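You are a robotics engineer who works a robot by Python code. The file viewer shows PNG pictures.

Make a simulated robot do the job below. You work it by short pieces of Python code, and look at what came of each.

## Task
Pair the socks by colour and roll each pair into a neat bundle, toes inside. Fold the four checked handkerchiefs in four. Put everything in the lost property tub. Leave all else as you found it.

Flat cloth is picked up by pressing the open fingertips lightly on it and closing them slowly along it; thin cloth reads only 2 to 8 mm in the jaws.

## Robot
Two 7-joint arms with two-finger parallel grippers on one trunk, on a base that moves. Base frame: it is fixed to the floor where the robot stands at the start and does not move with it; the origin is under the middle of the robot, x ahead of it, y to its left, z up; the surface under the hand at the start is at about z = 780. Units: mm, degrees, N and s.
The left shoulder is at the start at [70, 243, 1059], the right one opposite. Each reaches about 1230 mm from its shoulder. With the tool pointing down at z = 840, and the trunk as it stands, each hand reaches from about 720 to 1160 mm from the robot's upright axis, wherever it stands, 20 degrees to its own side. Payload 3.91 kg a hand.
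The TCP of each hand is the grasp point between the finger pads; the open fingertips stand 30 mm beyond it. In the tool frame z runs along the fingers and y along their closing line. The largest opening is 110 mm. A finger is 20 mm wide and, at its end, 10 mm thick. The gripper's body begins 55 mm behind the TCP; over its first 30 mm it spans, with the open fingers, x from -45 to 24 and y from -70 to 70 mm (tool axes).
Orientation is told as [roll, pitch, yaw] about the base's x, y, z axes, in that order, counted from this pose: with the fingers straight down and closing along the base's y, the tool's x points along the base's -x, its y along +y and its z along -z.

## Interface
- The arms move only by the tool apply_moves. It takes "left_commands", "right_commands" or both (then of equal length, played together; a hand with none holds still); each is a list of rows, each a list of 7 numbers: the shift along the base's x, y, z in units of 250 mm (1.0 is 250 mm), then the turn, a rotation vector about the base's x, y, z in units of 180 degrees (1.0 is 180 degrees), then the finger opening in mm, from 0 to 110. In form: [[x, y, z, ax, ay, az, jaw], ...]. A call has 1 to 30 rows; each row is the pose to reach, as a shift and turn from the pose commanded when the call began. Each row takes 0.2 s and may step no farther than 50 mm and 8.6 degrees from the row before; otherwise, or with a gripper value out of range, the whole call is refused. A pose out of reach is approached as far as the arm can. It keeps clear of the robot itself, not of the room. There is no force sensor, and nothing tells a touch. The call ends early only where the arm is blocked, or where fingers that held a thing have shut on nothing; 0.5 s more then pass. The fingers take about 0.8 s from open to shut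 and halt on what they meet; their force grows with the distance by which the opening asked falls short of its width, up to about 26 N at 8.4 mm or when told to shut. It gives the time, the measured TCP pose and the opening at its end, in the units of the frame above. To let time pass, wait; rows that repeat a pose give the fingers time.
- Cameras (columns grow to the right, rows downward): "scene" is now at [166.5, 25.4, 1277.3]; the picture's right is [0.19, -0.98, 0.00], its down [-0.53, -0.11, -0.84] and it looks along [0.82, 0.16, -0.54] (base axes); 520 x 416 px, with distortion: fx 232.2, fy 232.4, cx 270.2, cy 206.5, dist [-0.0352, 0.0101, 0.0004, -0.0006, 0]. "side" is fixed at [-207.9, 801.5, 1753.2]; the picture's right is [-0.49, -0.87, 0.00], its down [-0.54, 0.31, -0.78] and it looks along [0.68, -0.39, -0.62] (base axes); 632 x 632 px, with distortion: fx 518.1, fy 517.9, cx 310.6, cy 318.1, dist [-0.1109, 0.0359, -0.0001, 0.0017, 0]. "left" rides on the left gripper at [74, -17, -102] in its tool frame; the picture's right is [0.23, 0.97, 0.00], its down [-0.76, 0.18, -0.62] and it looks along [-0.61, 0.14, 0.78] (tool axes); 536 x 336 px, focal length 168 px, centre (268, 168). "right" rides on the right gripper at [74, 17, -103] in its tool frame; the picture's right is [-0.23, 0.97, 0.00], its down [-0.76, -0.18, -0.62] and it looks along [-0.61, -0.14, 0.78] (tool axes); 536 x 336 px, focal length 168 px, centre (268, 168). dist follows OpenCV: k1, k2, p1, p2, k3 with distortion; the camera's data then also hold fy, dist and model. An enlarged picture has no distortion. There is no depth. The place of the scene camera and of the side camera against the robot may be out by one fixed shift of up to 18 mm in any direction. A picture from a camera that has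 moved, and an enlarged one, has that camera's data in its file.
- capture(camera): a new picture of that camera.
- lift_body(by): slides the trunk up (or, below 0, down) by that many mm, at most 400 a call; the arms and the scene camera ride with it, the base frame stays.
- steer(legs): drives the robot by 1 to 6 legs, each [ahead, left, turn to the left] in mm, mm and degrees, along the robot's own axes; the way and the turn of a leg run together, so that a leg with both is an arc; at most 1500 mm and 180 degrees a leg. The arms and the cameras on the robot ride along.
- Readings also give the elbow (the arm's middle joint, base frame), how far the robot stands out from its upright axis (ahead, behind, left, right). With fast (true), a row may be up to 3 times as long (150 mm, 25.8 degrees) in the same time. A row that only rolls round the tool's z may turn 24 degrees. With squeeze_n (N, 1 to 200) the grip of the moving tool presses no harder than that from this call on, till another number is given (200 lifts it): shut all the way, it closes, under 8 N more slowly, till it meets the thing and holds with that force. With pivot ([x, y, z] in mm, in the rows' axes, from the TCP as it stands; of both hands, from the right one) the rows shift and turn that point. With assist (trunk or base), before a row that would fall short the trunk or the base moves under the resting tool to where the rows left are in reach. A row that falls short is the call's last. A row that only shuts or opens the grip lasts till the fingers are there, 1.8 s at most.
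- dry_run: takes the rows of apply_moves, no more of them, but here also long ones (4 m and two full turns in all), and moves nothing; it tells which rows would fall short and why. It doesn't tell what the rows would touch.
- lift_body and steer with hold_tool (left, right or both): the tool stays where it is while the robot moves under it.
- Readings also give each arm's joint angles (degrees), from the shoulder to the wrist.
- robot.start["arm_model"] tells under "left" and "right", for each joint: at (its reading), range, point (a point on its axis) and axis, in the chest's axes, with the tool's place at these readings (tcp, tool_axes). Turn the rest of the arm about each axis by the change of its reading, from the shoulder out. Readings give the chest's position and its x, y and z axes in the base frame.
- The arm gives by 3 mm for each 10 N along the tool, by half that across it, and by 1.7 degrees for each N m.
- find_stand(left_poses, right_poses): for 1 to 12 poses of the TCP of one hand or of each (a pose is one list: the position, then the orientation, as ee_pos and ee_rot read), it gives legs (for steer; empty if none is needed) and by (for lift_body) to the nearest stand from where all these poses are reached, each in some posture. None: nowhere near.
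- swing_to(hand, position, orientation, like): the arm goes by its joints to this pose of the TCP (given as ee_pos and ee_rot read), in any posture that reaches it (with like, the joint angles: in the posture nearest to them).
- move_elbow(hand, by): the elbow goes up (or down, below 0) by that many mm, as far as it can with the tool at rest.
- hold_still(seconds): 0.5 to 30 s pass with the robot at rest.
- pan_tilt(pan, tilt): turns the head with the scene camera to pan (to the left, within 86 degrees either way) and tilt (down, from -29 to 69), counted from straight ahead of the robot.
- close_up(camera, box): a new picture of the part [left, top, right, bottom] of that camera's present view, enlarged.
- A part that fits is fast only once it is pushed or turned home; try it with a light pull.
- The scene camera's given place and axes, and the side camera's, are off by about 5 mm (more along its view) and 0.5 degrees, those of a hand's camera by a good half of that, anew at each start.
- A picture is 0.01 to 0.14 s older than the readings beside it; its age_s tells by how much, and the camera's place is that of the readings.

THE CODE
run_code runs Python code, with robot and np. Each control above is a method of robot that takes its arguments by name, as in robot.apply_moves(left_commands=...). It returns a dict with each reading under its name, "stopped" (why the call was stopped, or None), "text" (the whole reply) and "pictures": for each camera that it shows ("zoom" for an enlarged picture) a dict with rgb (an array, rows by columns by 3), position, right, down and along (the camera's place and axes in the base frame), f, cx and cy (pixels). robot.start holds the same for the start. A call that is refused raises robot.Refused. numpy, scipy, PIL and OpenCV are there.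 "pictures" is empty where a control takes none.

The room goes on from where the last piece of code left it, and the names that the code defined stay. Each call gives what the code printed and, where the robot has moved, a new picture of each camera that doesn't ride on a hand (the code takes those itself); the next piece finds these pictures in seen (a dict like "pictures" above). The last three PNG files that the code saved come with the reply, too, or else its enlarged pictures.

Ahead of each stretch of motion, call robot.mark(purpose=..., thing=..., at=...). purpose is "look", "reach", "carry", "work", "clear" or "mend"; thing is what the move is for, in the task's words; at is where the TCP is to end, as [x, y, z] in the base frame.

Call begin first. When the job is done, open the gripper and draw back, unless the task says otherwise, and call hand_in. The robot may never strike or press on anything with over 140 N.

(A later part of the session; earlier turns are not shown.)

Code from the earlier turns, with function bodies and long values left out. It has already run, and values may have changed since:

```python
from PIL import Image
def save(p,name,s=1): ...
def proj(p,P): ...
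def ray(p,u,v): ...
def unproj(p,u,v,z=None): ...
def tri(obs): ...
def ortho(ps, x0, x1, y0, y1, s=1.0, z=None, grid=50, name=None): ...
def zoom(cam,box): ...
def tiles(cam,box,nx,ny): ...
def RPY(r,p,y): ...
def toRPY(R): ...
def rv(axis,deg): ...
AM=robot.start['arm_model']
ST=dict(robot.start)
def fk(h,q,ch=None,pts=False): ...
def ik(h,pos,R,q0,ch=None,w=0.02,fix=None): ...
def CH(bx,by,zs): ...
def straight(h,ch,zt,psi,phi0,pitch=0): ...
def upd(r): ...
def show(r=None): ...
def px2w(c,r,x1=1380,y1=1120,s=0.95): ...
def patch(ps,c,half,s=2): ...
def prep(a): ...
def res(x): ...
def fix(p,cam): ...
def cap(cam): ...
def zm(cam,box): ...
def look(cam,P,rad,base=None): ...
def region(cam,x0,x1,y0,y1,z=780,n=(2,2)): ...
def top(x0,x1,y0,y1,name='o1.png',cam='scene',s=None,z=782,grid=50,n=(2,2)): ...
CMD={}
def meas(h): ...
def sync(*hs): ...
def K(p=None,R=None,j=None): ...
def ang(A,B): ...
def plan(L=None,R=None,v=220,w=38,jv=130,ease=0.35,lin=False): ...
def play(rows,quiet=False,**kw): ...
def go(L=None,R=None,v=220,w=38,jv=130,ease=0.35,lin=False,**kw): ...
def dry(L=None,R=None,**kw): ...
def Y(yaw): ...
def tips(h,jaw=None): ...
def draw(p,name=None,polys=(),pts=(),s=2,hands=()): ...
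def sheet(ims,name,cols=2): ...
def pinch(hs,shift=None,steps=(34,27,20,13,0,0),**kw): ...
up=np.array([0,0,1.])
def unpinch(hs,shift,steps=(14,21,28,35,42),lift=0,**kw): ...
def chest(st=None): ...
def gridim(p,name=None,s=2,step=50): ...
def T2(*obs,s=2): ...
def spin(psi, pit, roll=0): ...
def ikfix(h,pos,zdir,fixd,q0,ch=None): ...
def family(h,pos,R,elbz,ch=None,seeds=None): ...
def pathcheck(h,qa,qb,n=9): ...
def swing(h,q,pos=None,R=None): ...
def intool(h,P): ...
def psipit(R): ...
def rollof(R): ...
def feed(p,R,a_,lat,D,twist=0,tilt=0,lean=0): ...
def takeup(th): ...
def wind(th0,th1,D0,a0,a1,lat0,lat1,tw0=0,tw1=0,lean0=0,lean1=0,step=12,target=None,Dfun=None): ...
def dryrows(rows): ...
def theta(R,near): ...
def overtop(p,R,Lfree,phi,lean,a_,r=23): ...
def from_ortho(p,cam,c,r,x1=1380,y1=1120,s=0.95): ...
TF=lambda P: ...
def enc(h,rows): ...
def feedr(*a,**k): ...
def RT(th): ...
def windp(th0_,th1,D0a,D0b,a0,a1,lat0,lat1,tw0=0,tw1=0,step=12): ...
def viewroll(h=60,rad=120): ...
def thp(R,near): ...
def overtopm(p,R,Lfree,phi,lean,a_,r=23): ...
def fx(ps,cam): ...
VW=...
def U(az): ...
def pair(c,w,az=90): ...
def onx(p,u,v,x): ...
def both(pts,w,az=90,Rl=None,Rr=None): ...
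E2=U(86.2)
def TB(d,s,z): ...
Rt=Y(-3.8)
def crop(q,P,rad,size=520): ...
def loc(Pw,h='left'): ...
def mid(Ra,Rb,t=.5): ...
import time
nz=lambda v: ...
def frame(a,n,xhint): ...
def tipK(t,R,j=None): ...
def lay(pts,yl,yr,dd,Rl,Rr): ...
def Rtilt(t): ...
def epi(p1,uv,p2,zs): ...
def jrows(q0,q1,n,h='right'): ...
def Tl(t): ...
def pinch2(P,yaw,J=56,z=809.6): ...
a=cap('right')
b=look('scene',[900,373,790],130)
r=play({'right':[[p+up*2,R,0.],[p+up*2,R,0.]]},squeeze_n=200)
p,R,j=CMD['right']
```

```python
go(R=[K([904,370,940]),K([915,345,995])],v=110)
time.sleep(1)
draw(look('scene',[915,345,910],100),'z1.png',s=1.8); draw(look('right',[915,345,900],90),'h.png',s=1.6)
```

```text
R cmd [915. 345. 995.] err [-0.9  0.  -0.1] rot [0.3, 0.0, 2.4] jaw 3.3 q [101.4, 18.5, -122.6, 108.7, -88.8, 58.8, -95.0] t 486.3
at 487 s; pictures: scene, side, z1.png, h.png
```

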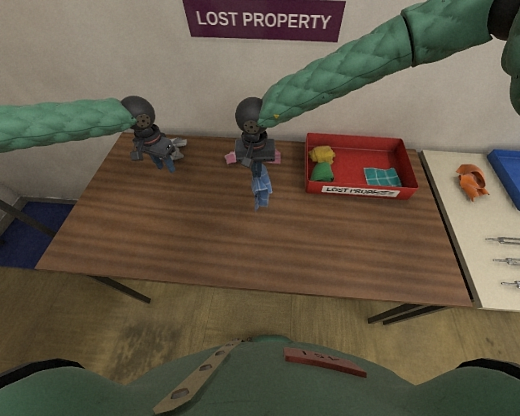

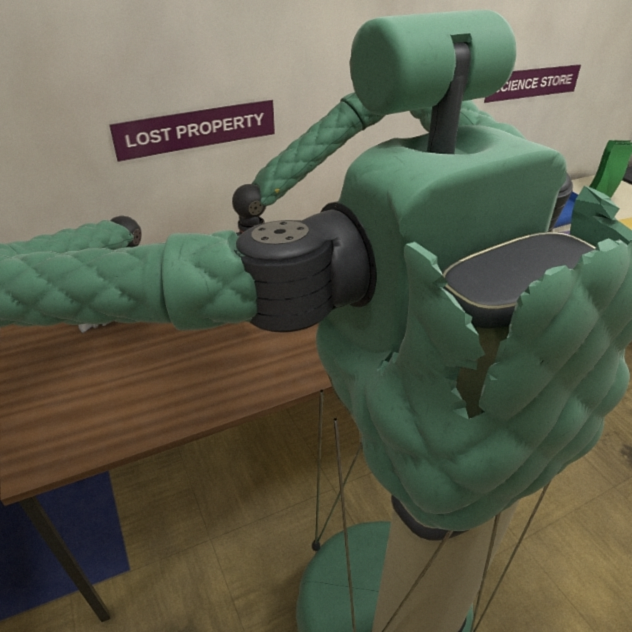

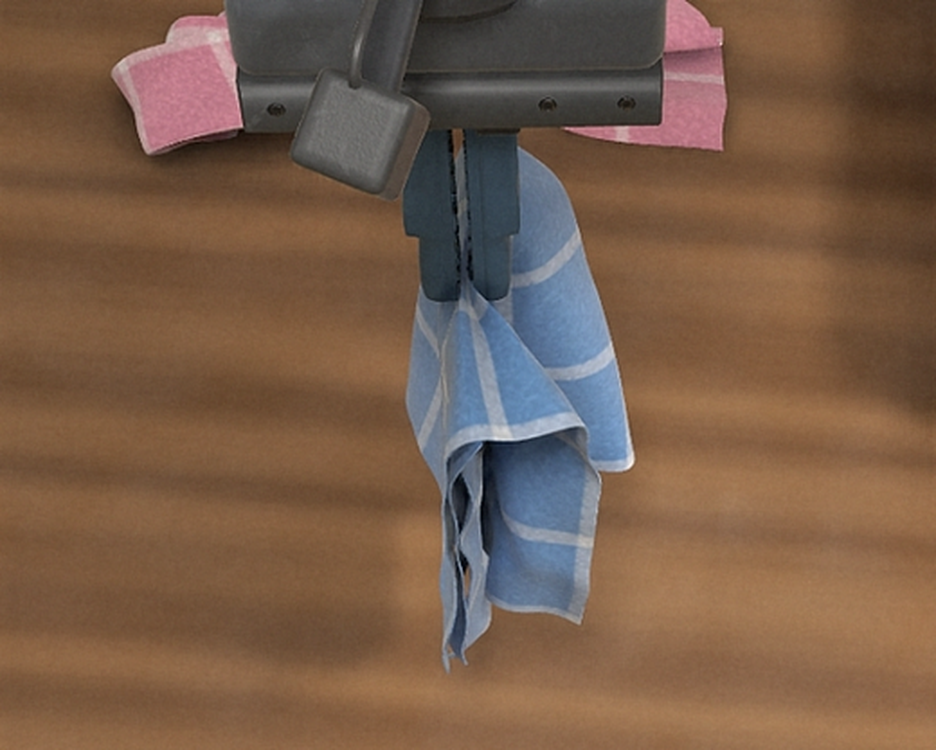

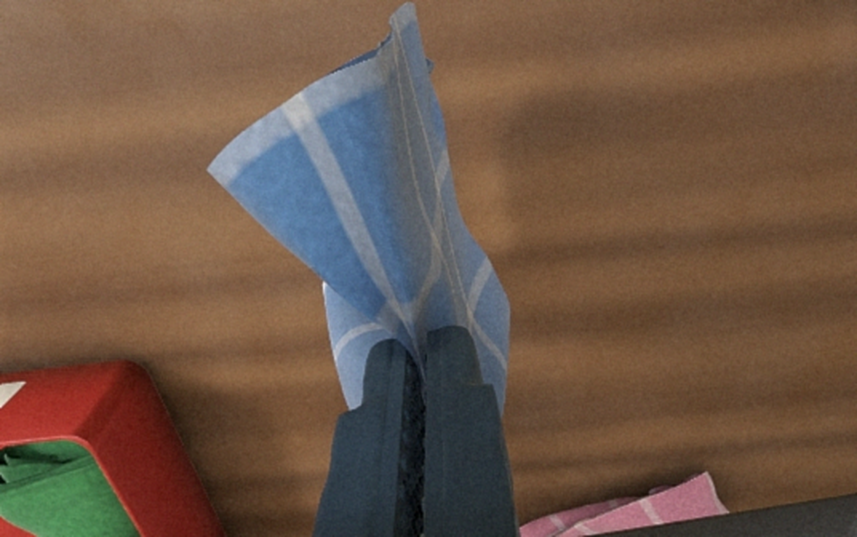

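```python
D=203
kf=[K([985,215,1045]),K(TB(D-25,230,1055),Rt),K(TB(D,95,1040)),K(TB(D,54,990)),K(TB(D,66,948)),K(TB(D,104,928)),K(TB(D,160,905)),K(TB(D,200,873)),K(TB(D,228,841)),K(TB(D,240,826))]
r=dry(R=kf)
if 'every row' in r['text']:
    robot.mark(purpose='carry',thing='blue handkerchief',at=list(map(float,kf[-1][0])))
    go(R=kf,v=[170,190,160,90,70,85,90,90,80,60],ease=0.6)
    a=cap('right'); b=look('scene',[1130,-80,800],150)
    draw(a,'h.png',s=2); draw(b,'z1.png',s=2)
    ortho([a],1040,1260,-200,70,s=3,z=788,grid=20,name='o2.png')
```

```text
23 rows: every row is in reach
R cmd [1173.5  -29.   826. ] err [-0.1 -0.4 -0.1] rot [0.3, 0.0, -3.6] jaw 3.3 q [83.8, 34.6, -120.4, 67.6, -81.2, 56.0, -144.0] t 497.3
at 497 s; pictures: scene, side, h.png, z1.png, o2.png
```

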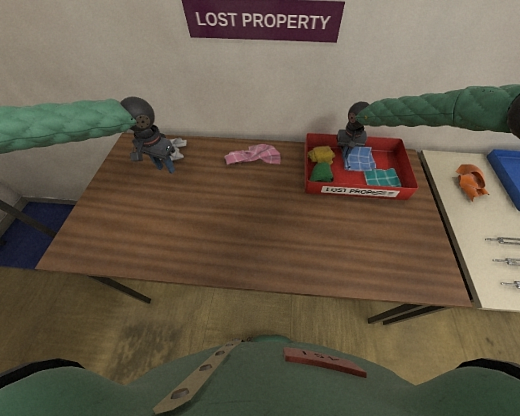

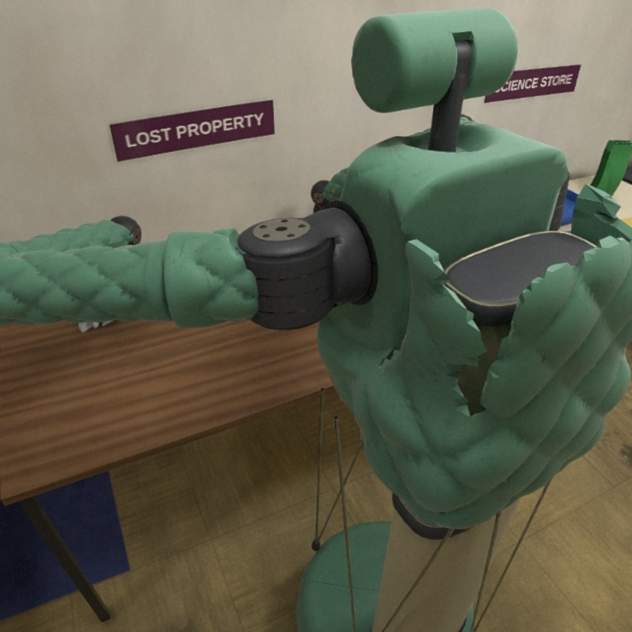

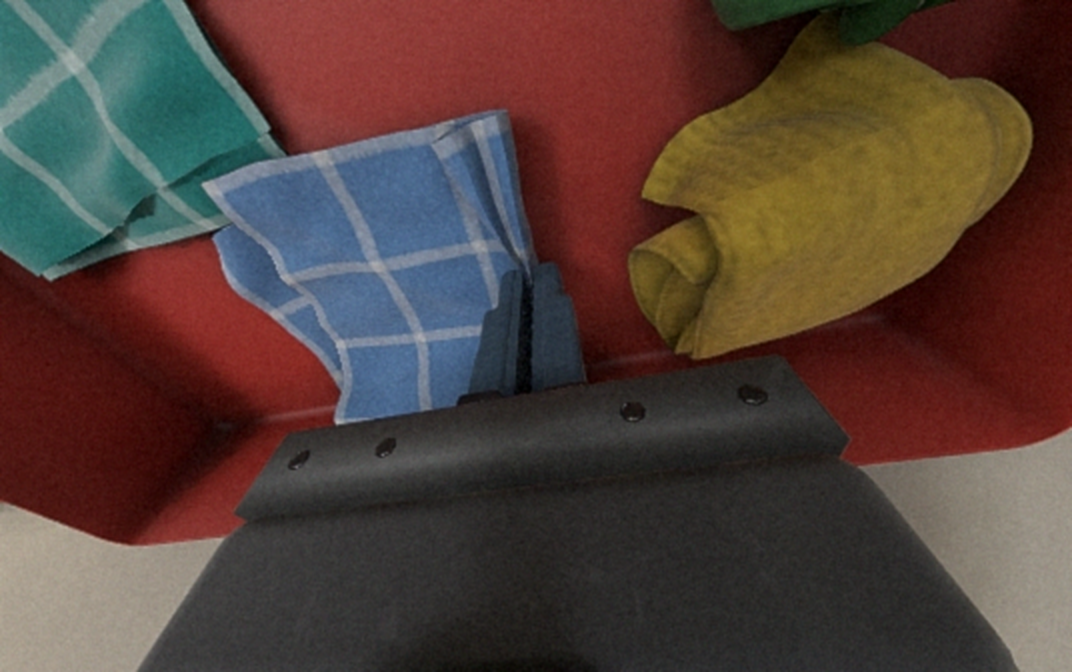

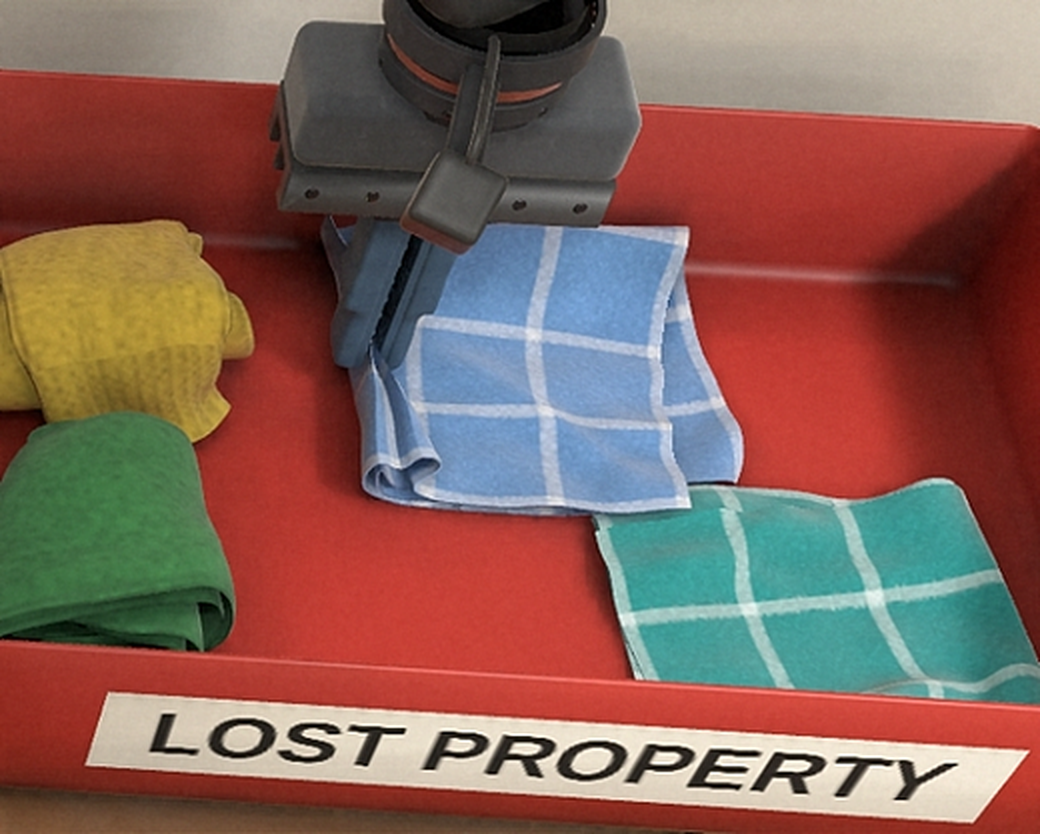

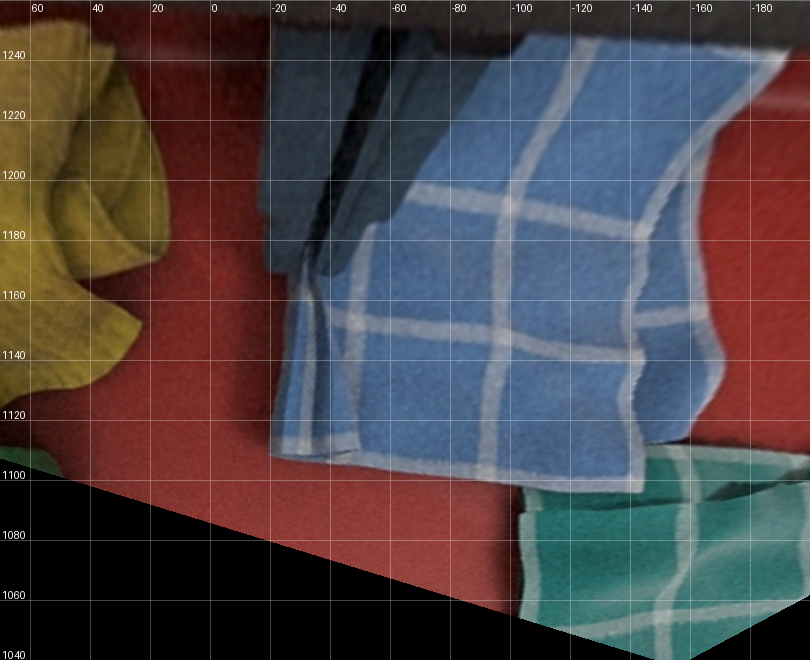

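```python
p,R,j=CMD['right']
go(R=[K(p+[-11,14,-3])],v=50)
a=look('right',[1150,-110,790],85); b=look('scene',[1160,-90,800],70)
draw(a,'h.png',s=2); draw(b,'z1.png',s=2)
```

```text
R cmd [1162.5  -15.   823. ] err [-0.1 -0.1  0.5] rot [0.3, -0.1, -3.7] jaw 3.3 q [84.7, 34.3, -122.0, 69.9, -81.5, 54.9, -141.4] t 498.5
at 498 s; pictures: scene, side, h.png, z1.png
```

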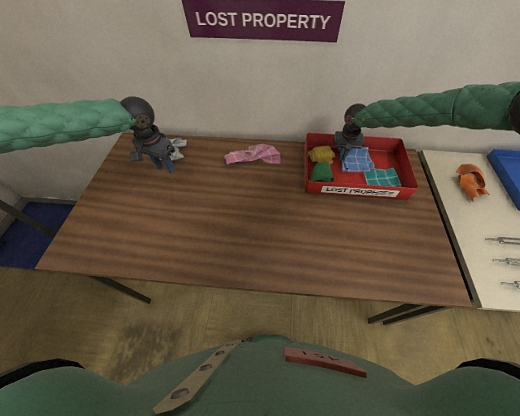

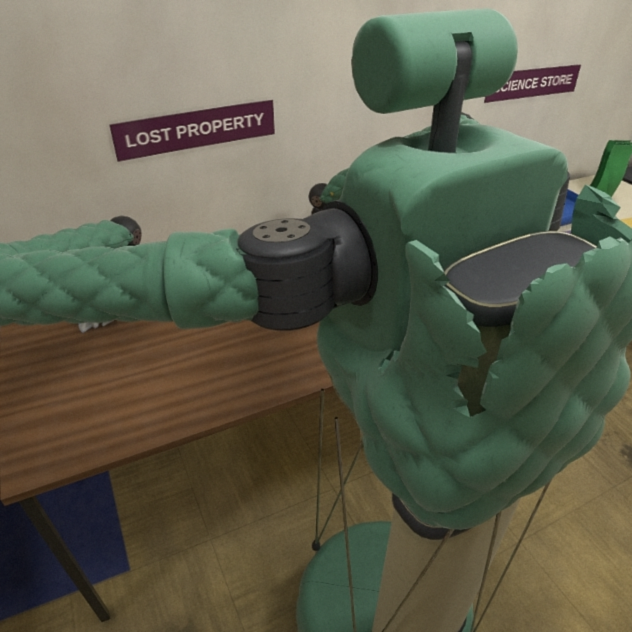

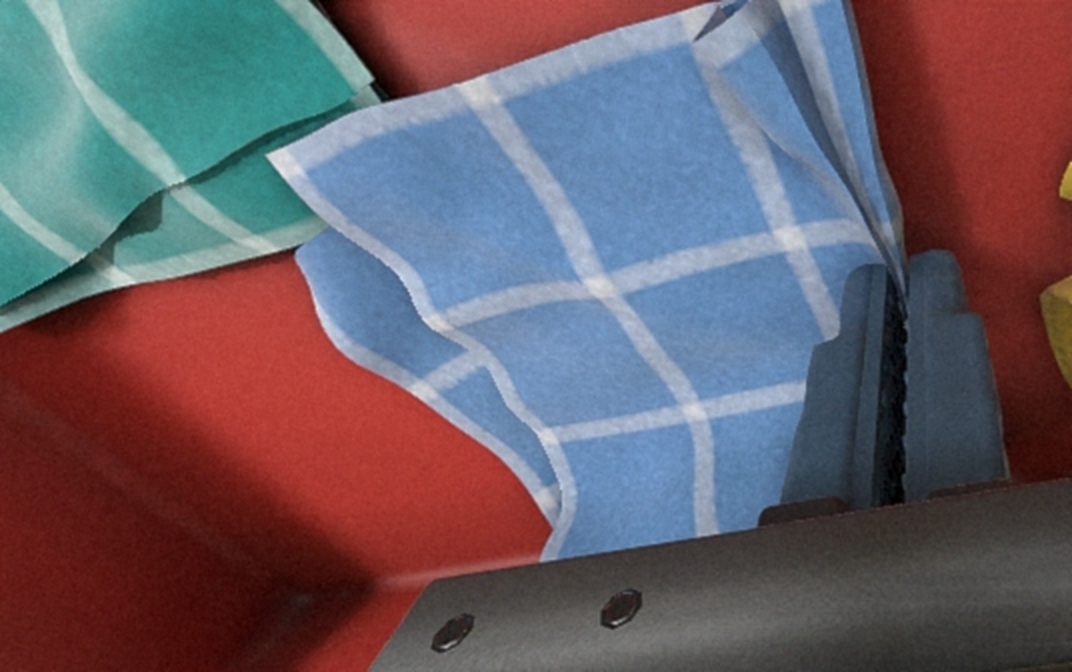

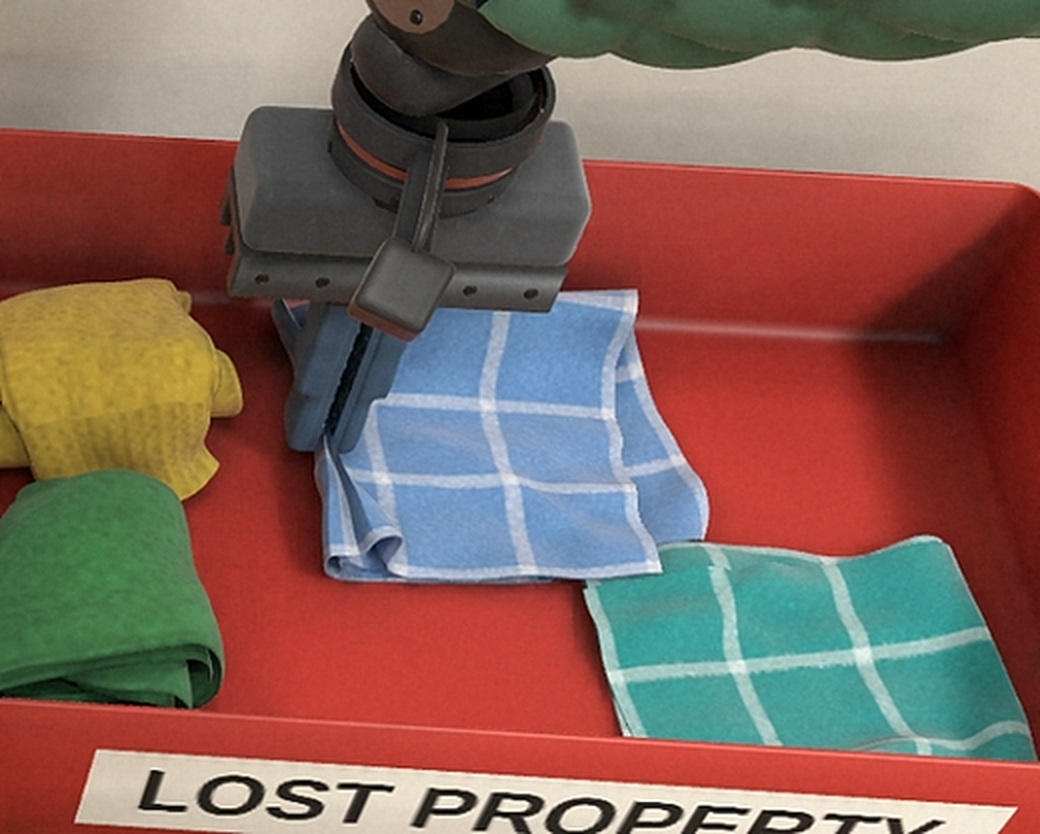

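```python
b=look('scene',[1105,-100,790],30); c=crop(b,[1110,-90,790],75,1000); Image.fromarray(c['rgb']).save('z1.png')
a=look('right',[1105,-110,790],40); draw(a,'h.png',s=2)
```

```text
at 498 s; pictures: z1.png, h.png
```

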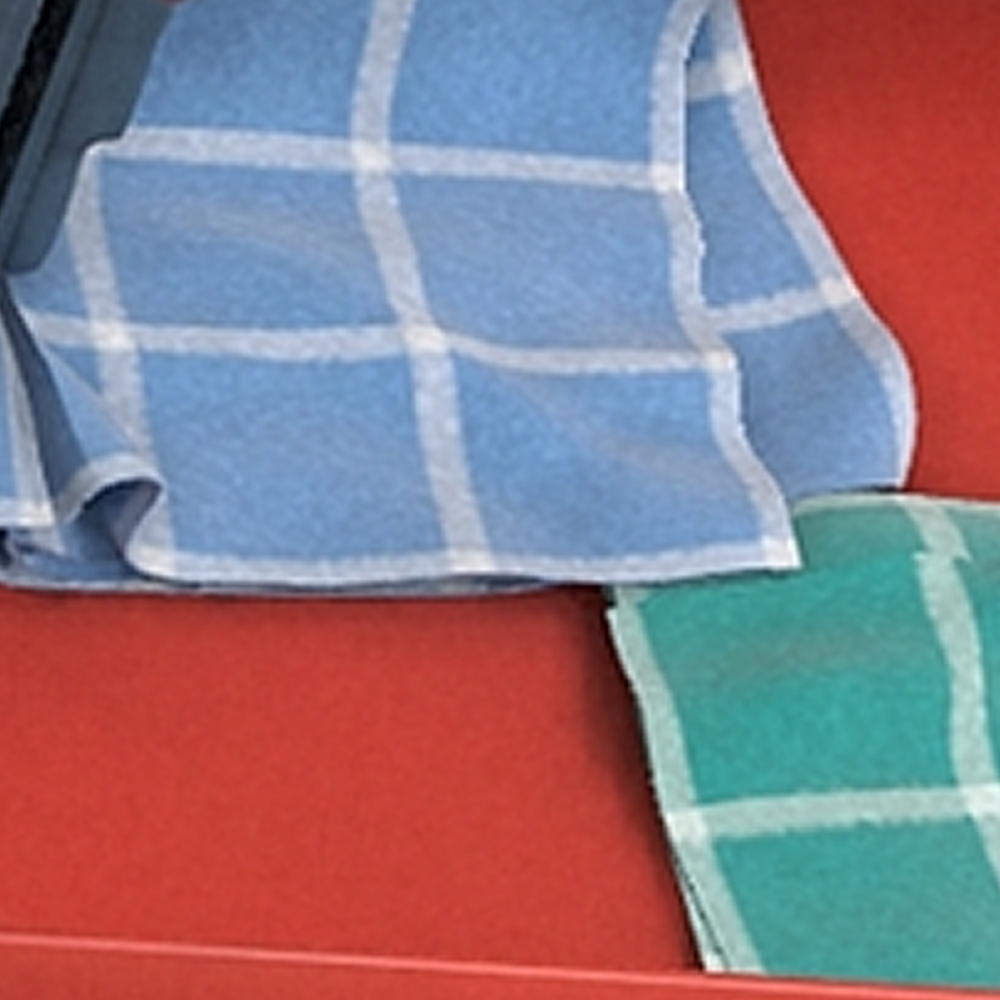

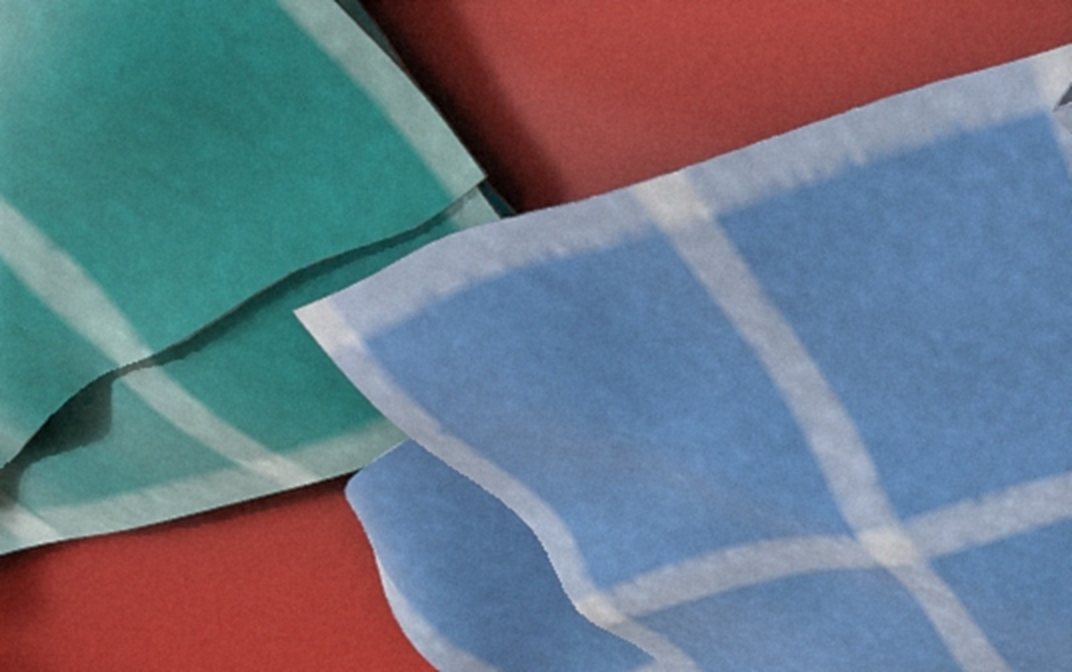

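```python
p,R,j=CMD['right']
robot.mark(purpose='clear',thing='blue handkerchief',at=[1150,-30,890])
play({'right':[[p+E2*4+up*-1,R,12.],[p+E2*7+up*-1,R,18.],[p+E2*8,R,20.]]},quiet=True)
p=CMD['right'][0]
go(R=[K(p+E2*5+up*14),K(p+E2*7+up*34),K([1140,-40,895],None,40)],v=[50,70,110])
a=cap('right'); b=look('scene',[1160,-80,800],70)
draw(a,'h.png',s=2); draw(b,'z1.png',s=2)
ortho([a],1040,1260,-200,70,s=3,z=790,grid=20,name='o2.png')
```

```text
R cmd [1140.  -40.  895.] err [-0.2  0.4 -0.4] rot [0.1, -0.1, -4.0] jaw 40.0 q [90.3, 40.1, -122.2, 78.6, -83.0, 58.1, -138.8] t 501.6
at 502 s; pictures: scene, side, h.png, z1.png, o2.png
```

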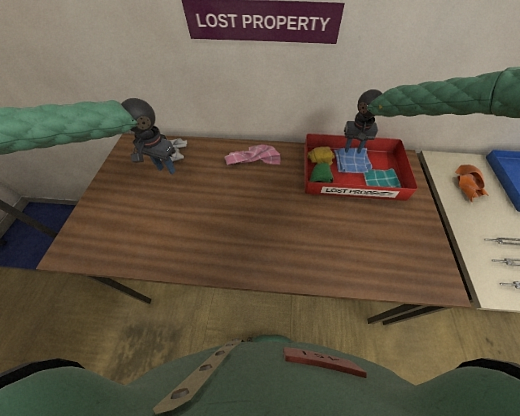

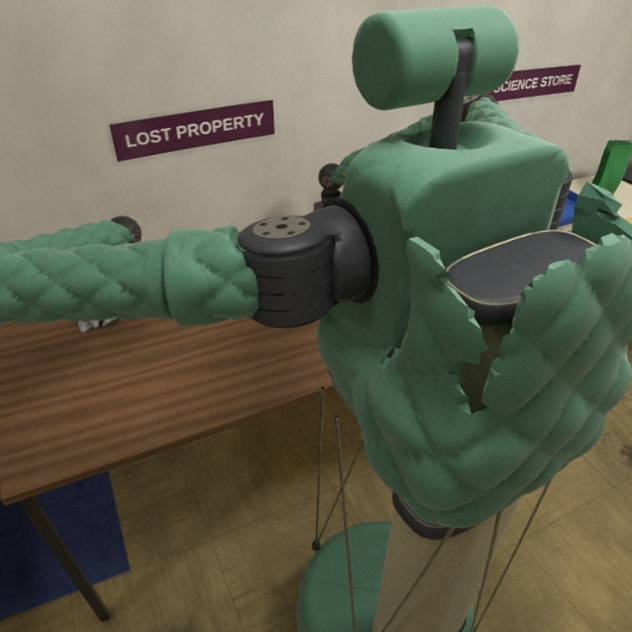

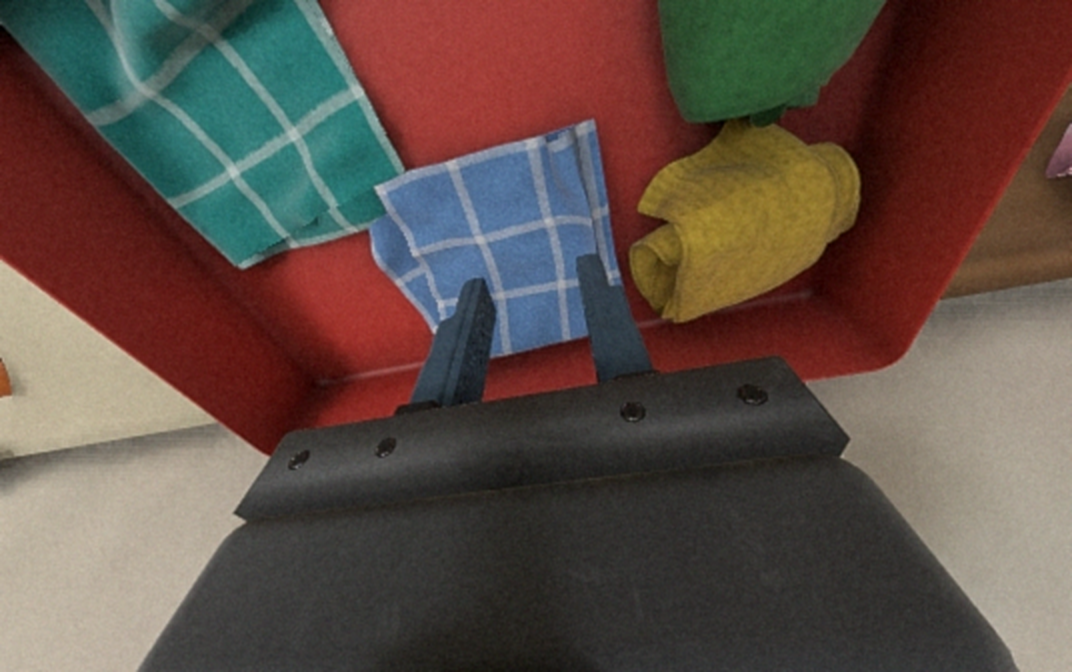

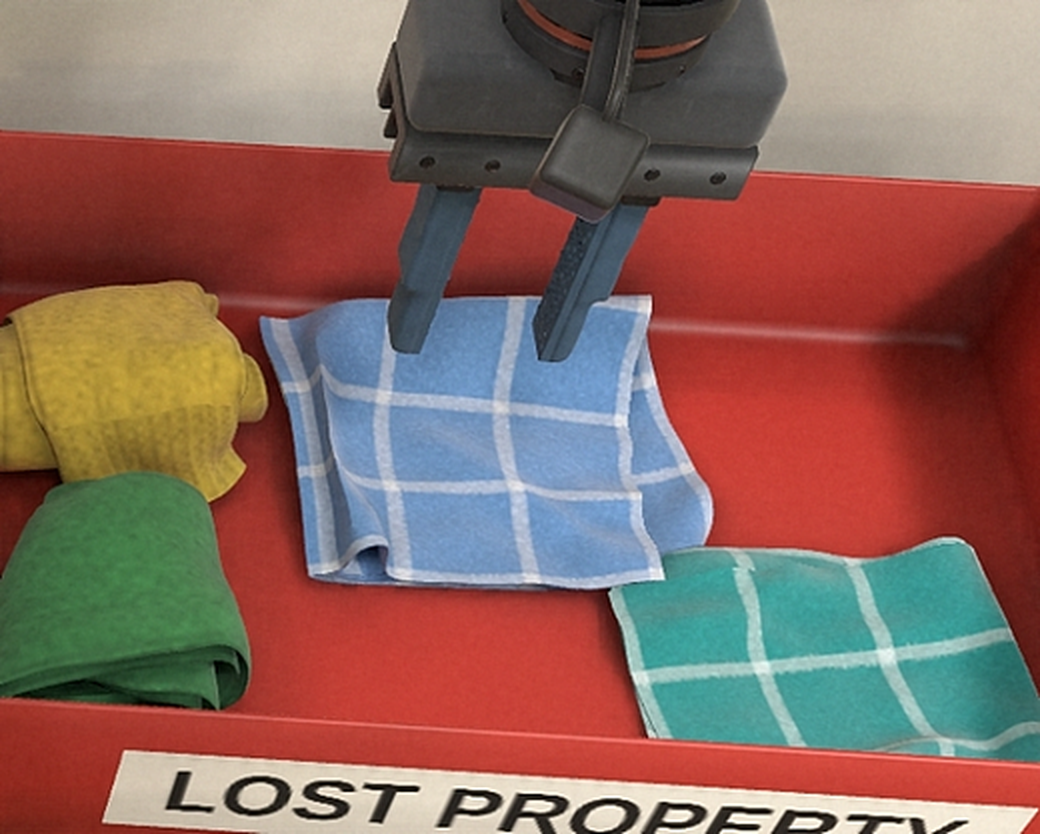

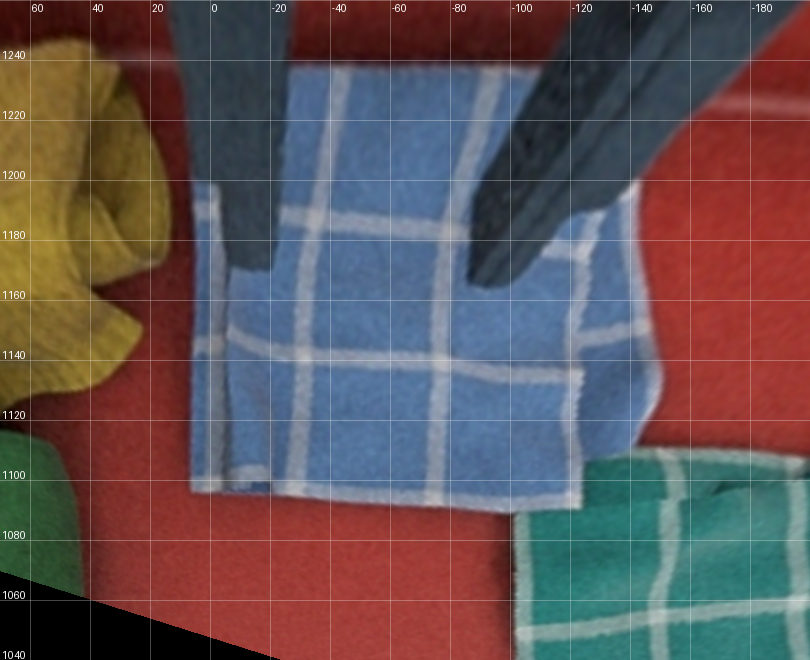

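```python
Zp=look('scene',[1200,380,790],100); Lp_=look('left',[1200,390,790],100); Sp=look('side',[1200,390,790],110)
Image.fromarray(crop(Zp,[1195,385,790],140,1100)['rgb']).crop((0,250,1100,850)).save('z1.png'); draw(Lp_,'z2.png')
ims=[]
for k,v in VW.items():
    best=None
    for q in v:
        uv=proj(q,np.array([[1200,260,785],[1200,510,785]])); h,w=q['rgb'].shape[:2]
        if (uv>0).all() and (uv[:,0]<w).all() and (uv[:,1]<h).all() and (best is None or q['f']>best['f']): best=q
    if best is not None: ims.append(crop(best,[1195,385,790],150)); print(k,best['f'],np.round(best['position']))
sheet(ims+[crop(Sp,[1195,385,790],150)],'z3.png',3)
```

```text
S0 232.2 [ 185.   29. 1281.]
sd 1738.3 [-202.  803. 1760.]
R0 471.1 [ 637.   57. 1109.]
S1 232.2 [ 377.  433. 1537.]
R1 471.1 [ 851.  488. 1409.]
L1 471.1 [ 766.  976. 1352.]
at 502 s; pictures: z1.png, z2.png, z3.png
```

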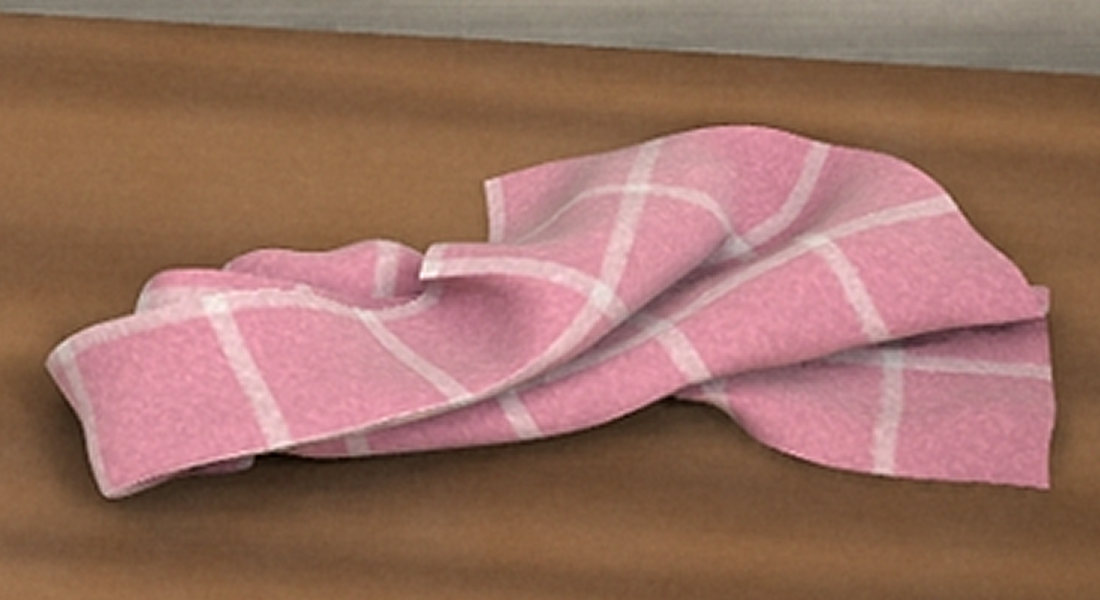

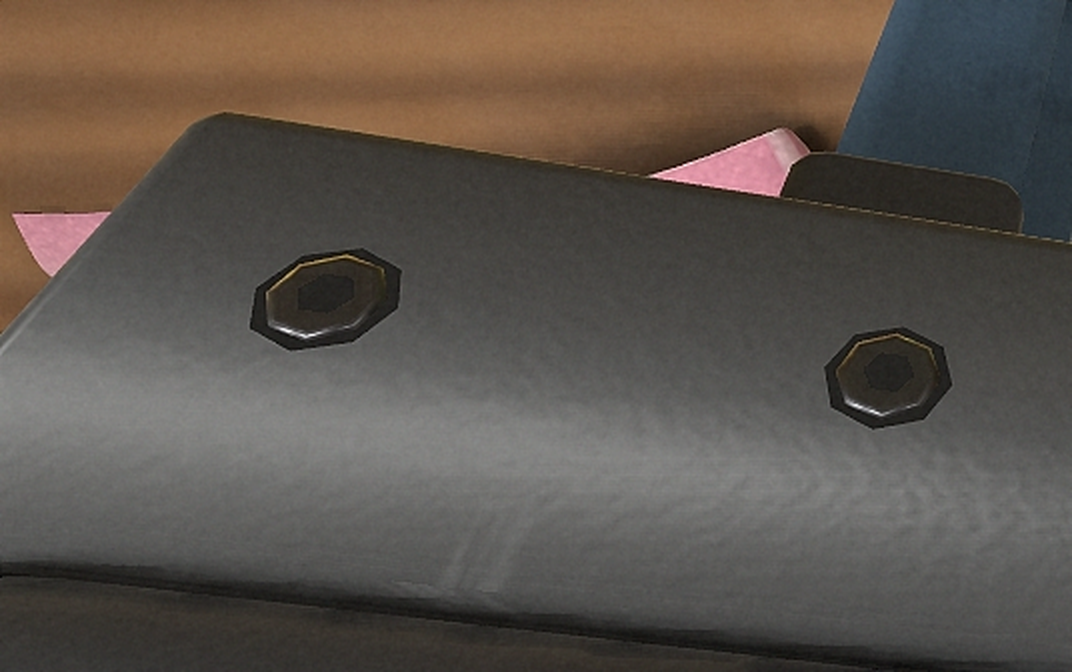

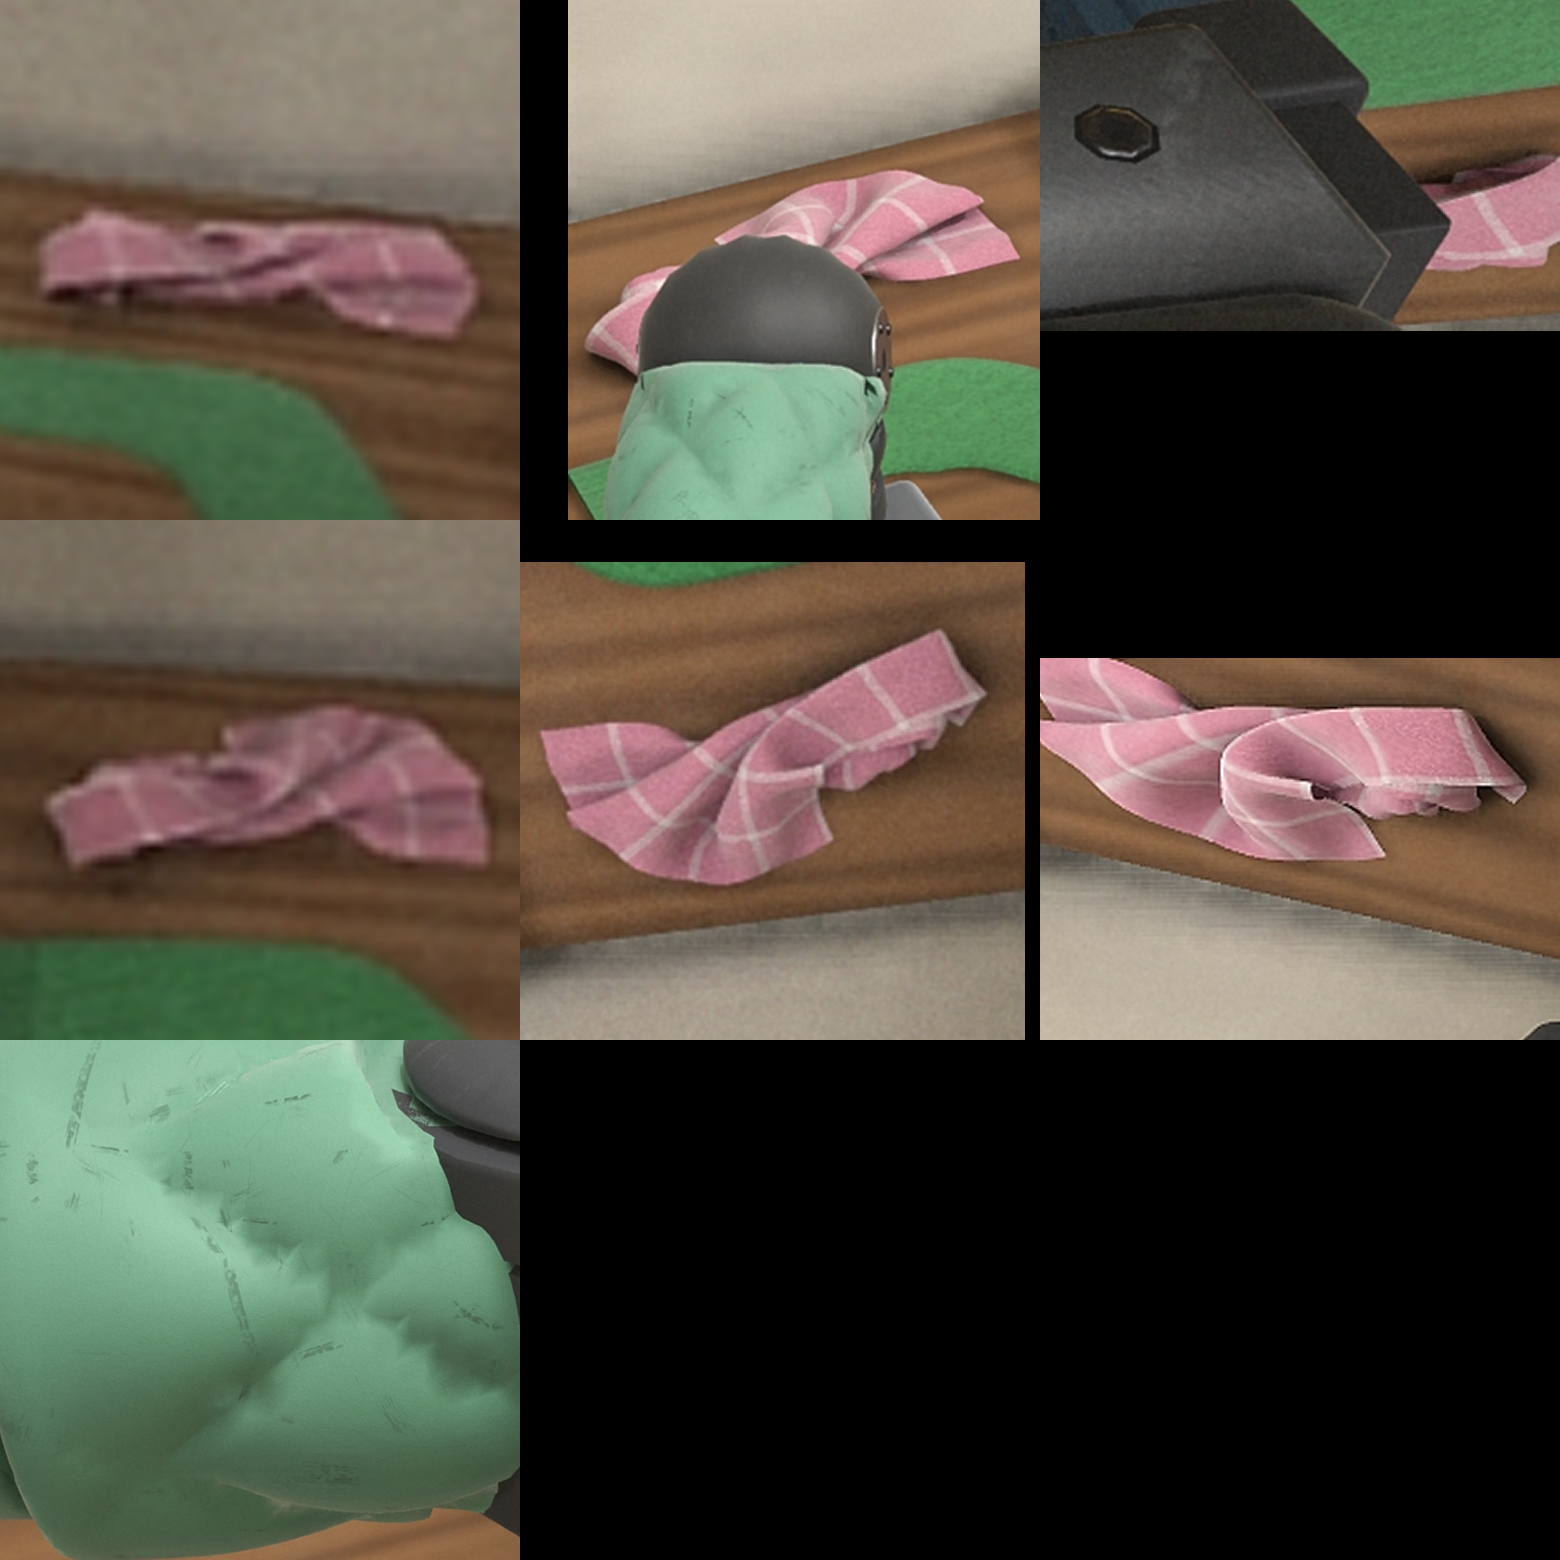

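```python
print(CMD)
ps=top(600,1350,-50,950,name='o1.png',n=(3,3))
Zp=look('scene',[1200,390,790],170); draw(Zp,'a.png')
Zs=look('side',[1200,390,790],170); draw(Zs,'b.png',s=1.5)
```

```text
{'left': [array([960., 660., 970.]), array([[-0.9,  0.3, -0. ],
       [ 0.3,  0.9, -0. ],
       [ 0. , -0. , -1. ]]), 38.00000000000001], 'right': [array([1140.,  -40.,  895.]), array([[-1. ,  0.1,  0. ],
       [ 0.1,  1. ,  0. ],
       [ 0. , -0. , -1. ]]), 40.0]}
at 502 s; pictures: o1.png, a.png, b.png
```

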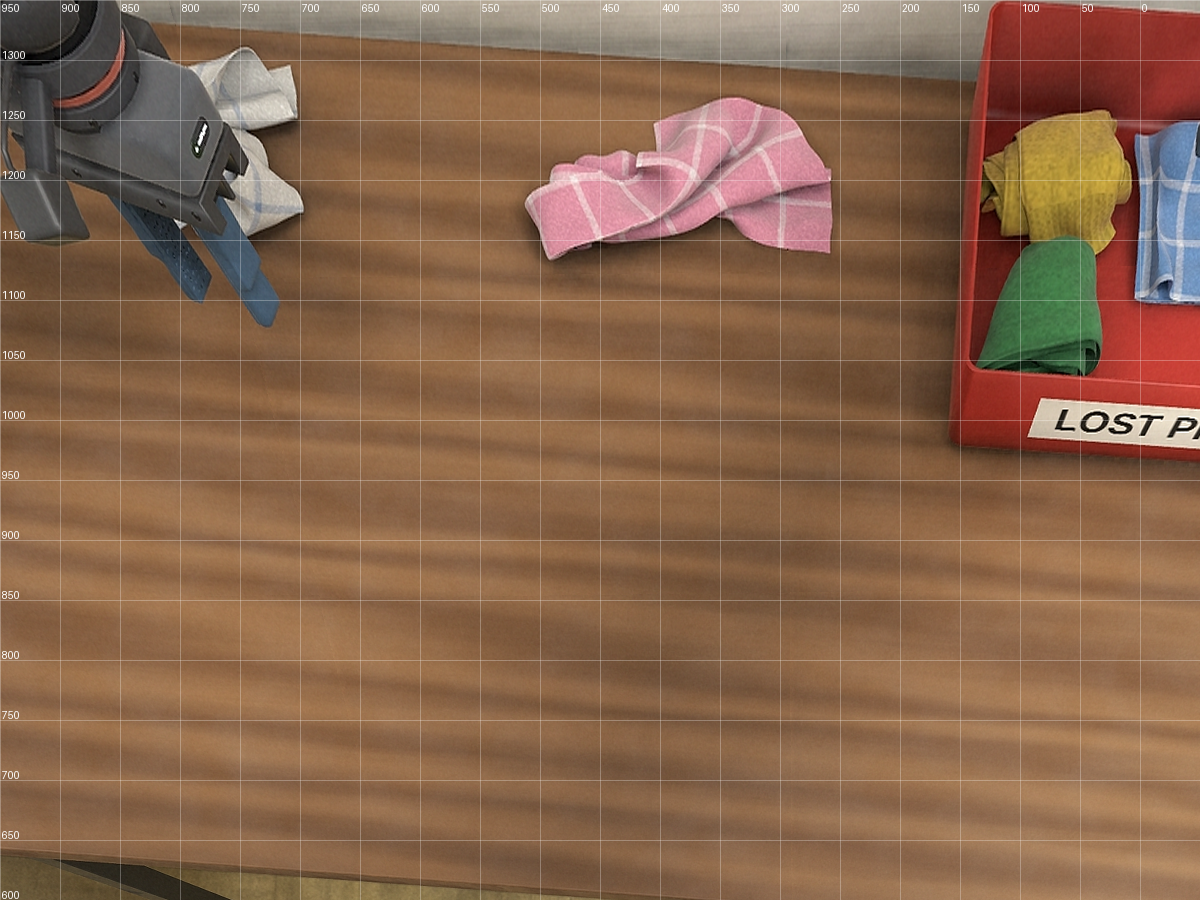

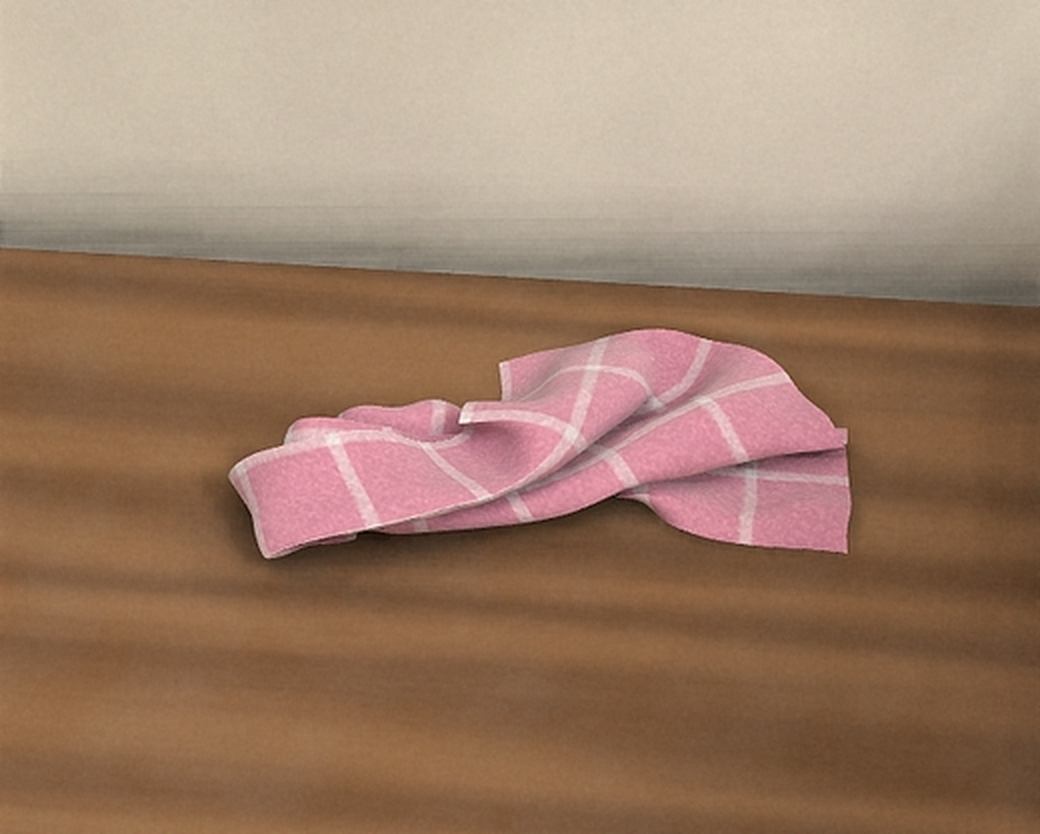

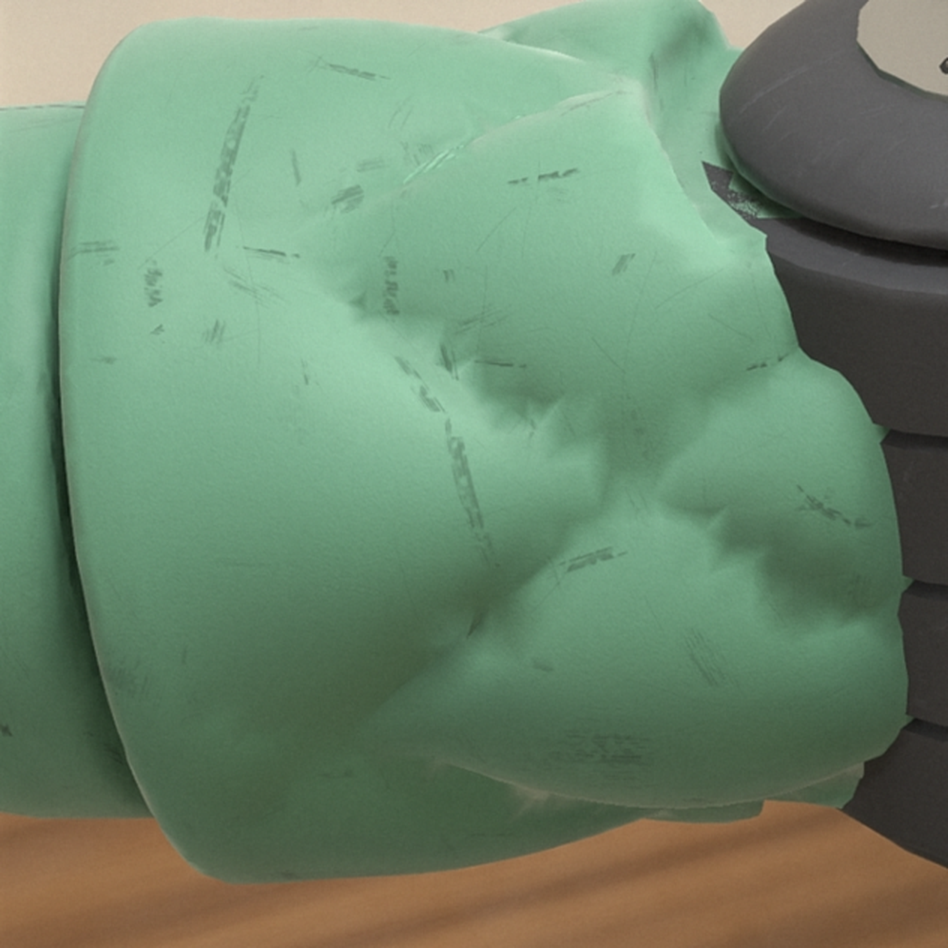

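```python
print(AM['right']['range']); print(ST['right_joint angles'],ST['left_joint angles'], ST['right_elbow'] if 'right_elbow' in ST else [k for k in ST])
for pos,yaw in [((1148,287,810),0),((1148,287,810),-180),((860,230,815),10),((860,230,815),-170),((760,200,1100),90),((760,200,1100),-90),((1010,200,850),90),((1010,200,850),-90)]:
    f=family('right',np.array(pos,float),Y(yaw),1180 if pos[2]<900 else 1250)
    print(pos,yaw,[np.round(a) for a in f])
Za=look('scene',[1160,290,785],60); Zb=look('scene',[1230,400,785],60)
sheet([draw(Za,s=1.5),draw(Zb,s=1.5)],'a.png')
ortho(Zp,1100,1310,230,540,s=3.5,grid=20,name='o1.png')
```

```text
[[-66.0, 170.0], [-23.0, 147.0], [-147.0, 147.0], [2.0, 144.0], [-164.0, 164.0], [-115.0, 115.0], [-172.0, 172.0]]
[90.3, 40.1, -122.2, 78.6, -83.0, 58.1, -138.8] [83.5, 60.8, -104.0, 108.5, 79.8, -72.1, 29.3] [764.0, -270.0, 1349.0]
(1148, 287, 810) 0 [array([  70.,   16.,  -98.,   65., -102.,   70., -127.]), array([ 70.,  16., -98.,  65.,  78., -70.,  53.])]
(1148, 287, 810) -180 [array([  70.,   16.,  -98.,   65., -102.,   70.,   53.]), array([  70.,   16.,  -98.,   65.,   78.,  -70., -127.])]
(860, 230, 815) 10 [array([  68.,   35., -105.,  110., -118.,   71., -108.]), array([  68.,   35., -105.,  110.,   62.,  -72.,   72.])]
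(860, 230, 815) -170 [array([  68.,   35., -105.,  110., -118.,   71.,   72.]), array([  68.,   35., -105.,  110.,   62.,  -72., -108.])]
(760, 200, 1100) 90 [array([ 73.,  45., -83., 137.,  78., -95.,   2.])]
(760, 200, 1100) -90 [array([  73.,   45.,  -83.,  137., -102.,   95.,    2.])]
(1010, 200, 850) 90 [array([  67.,   34.,  -94.,   95., -111.,   75.,  154.]), array([ 67.,  34., -94.,  95.,  69., -75., -26.])]
(1010, 200, 850) -90 [array([  67.,   34.,  -94.,   95., -111.,   75.,  -26.]), array([ 67.,  34., -94.,  95.,  69., -75., 154.])]
at 502 s; pictures: a.png, o1.png
```

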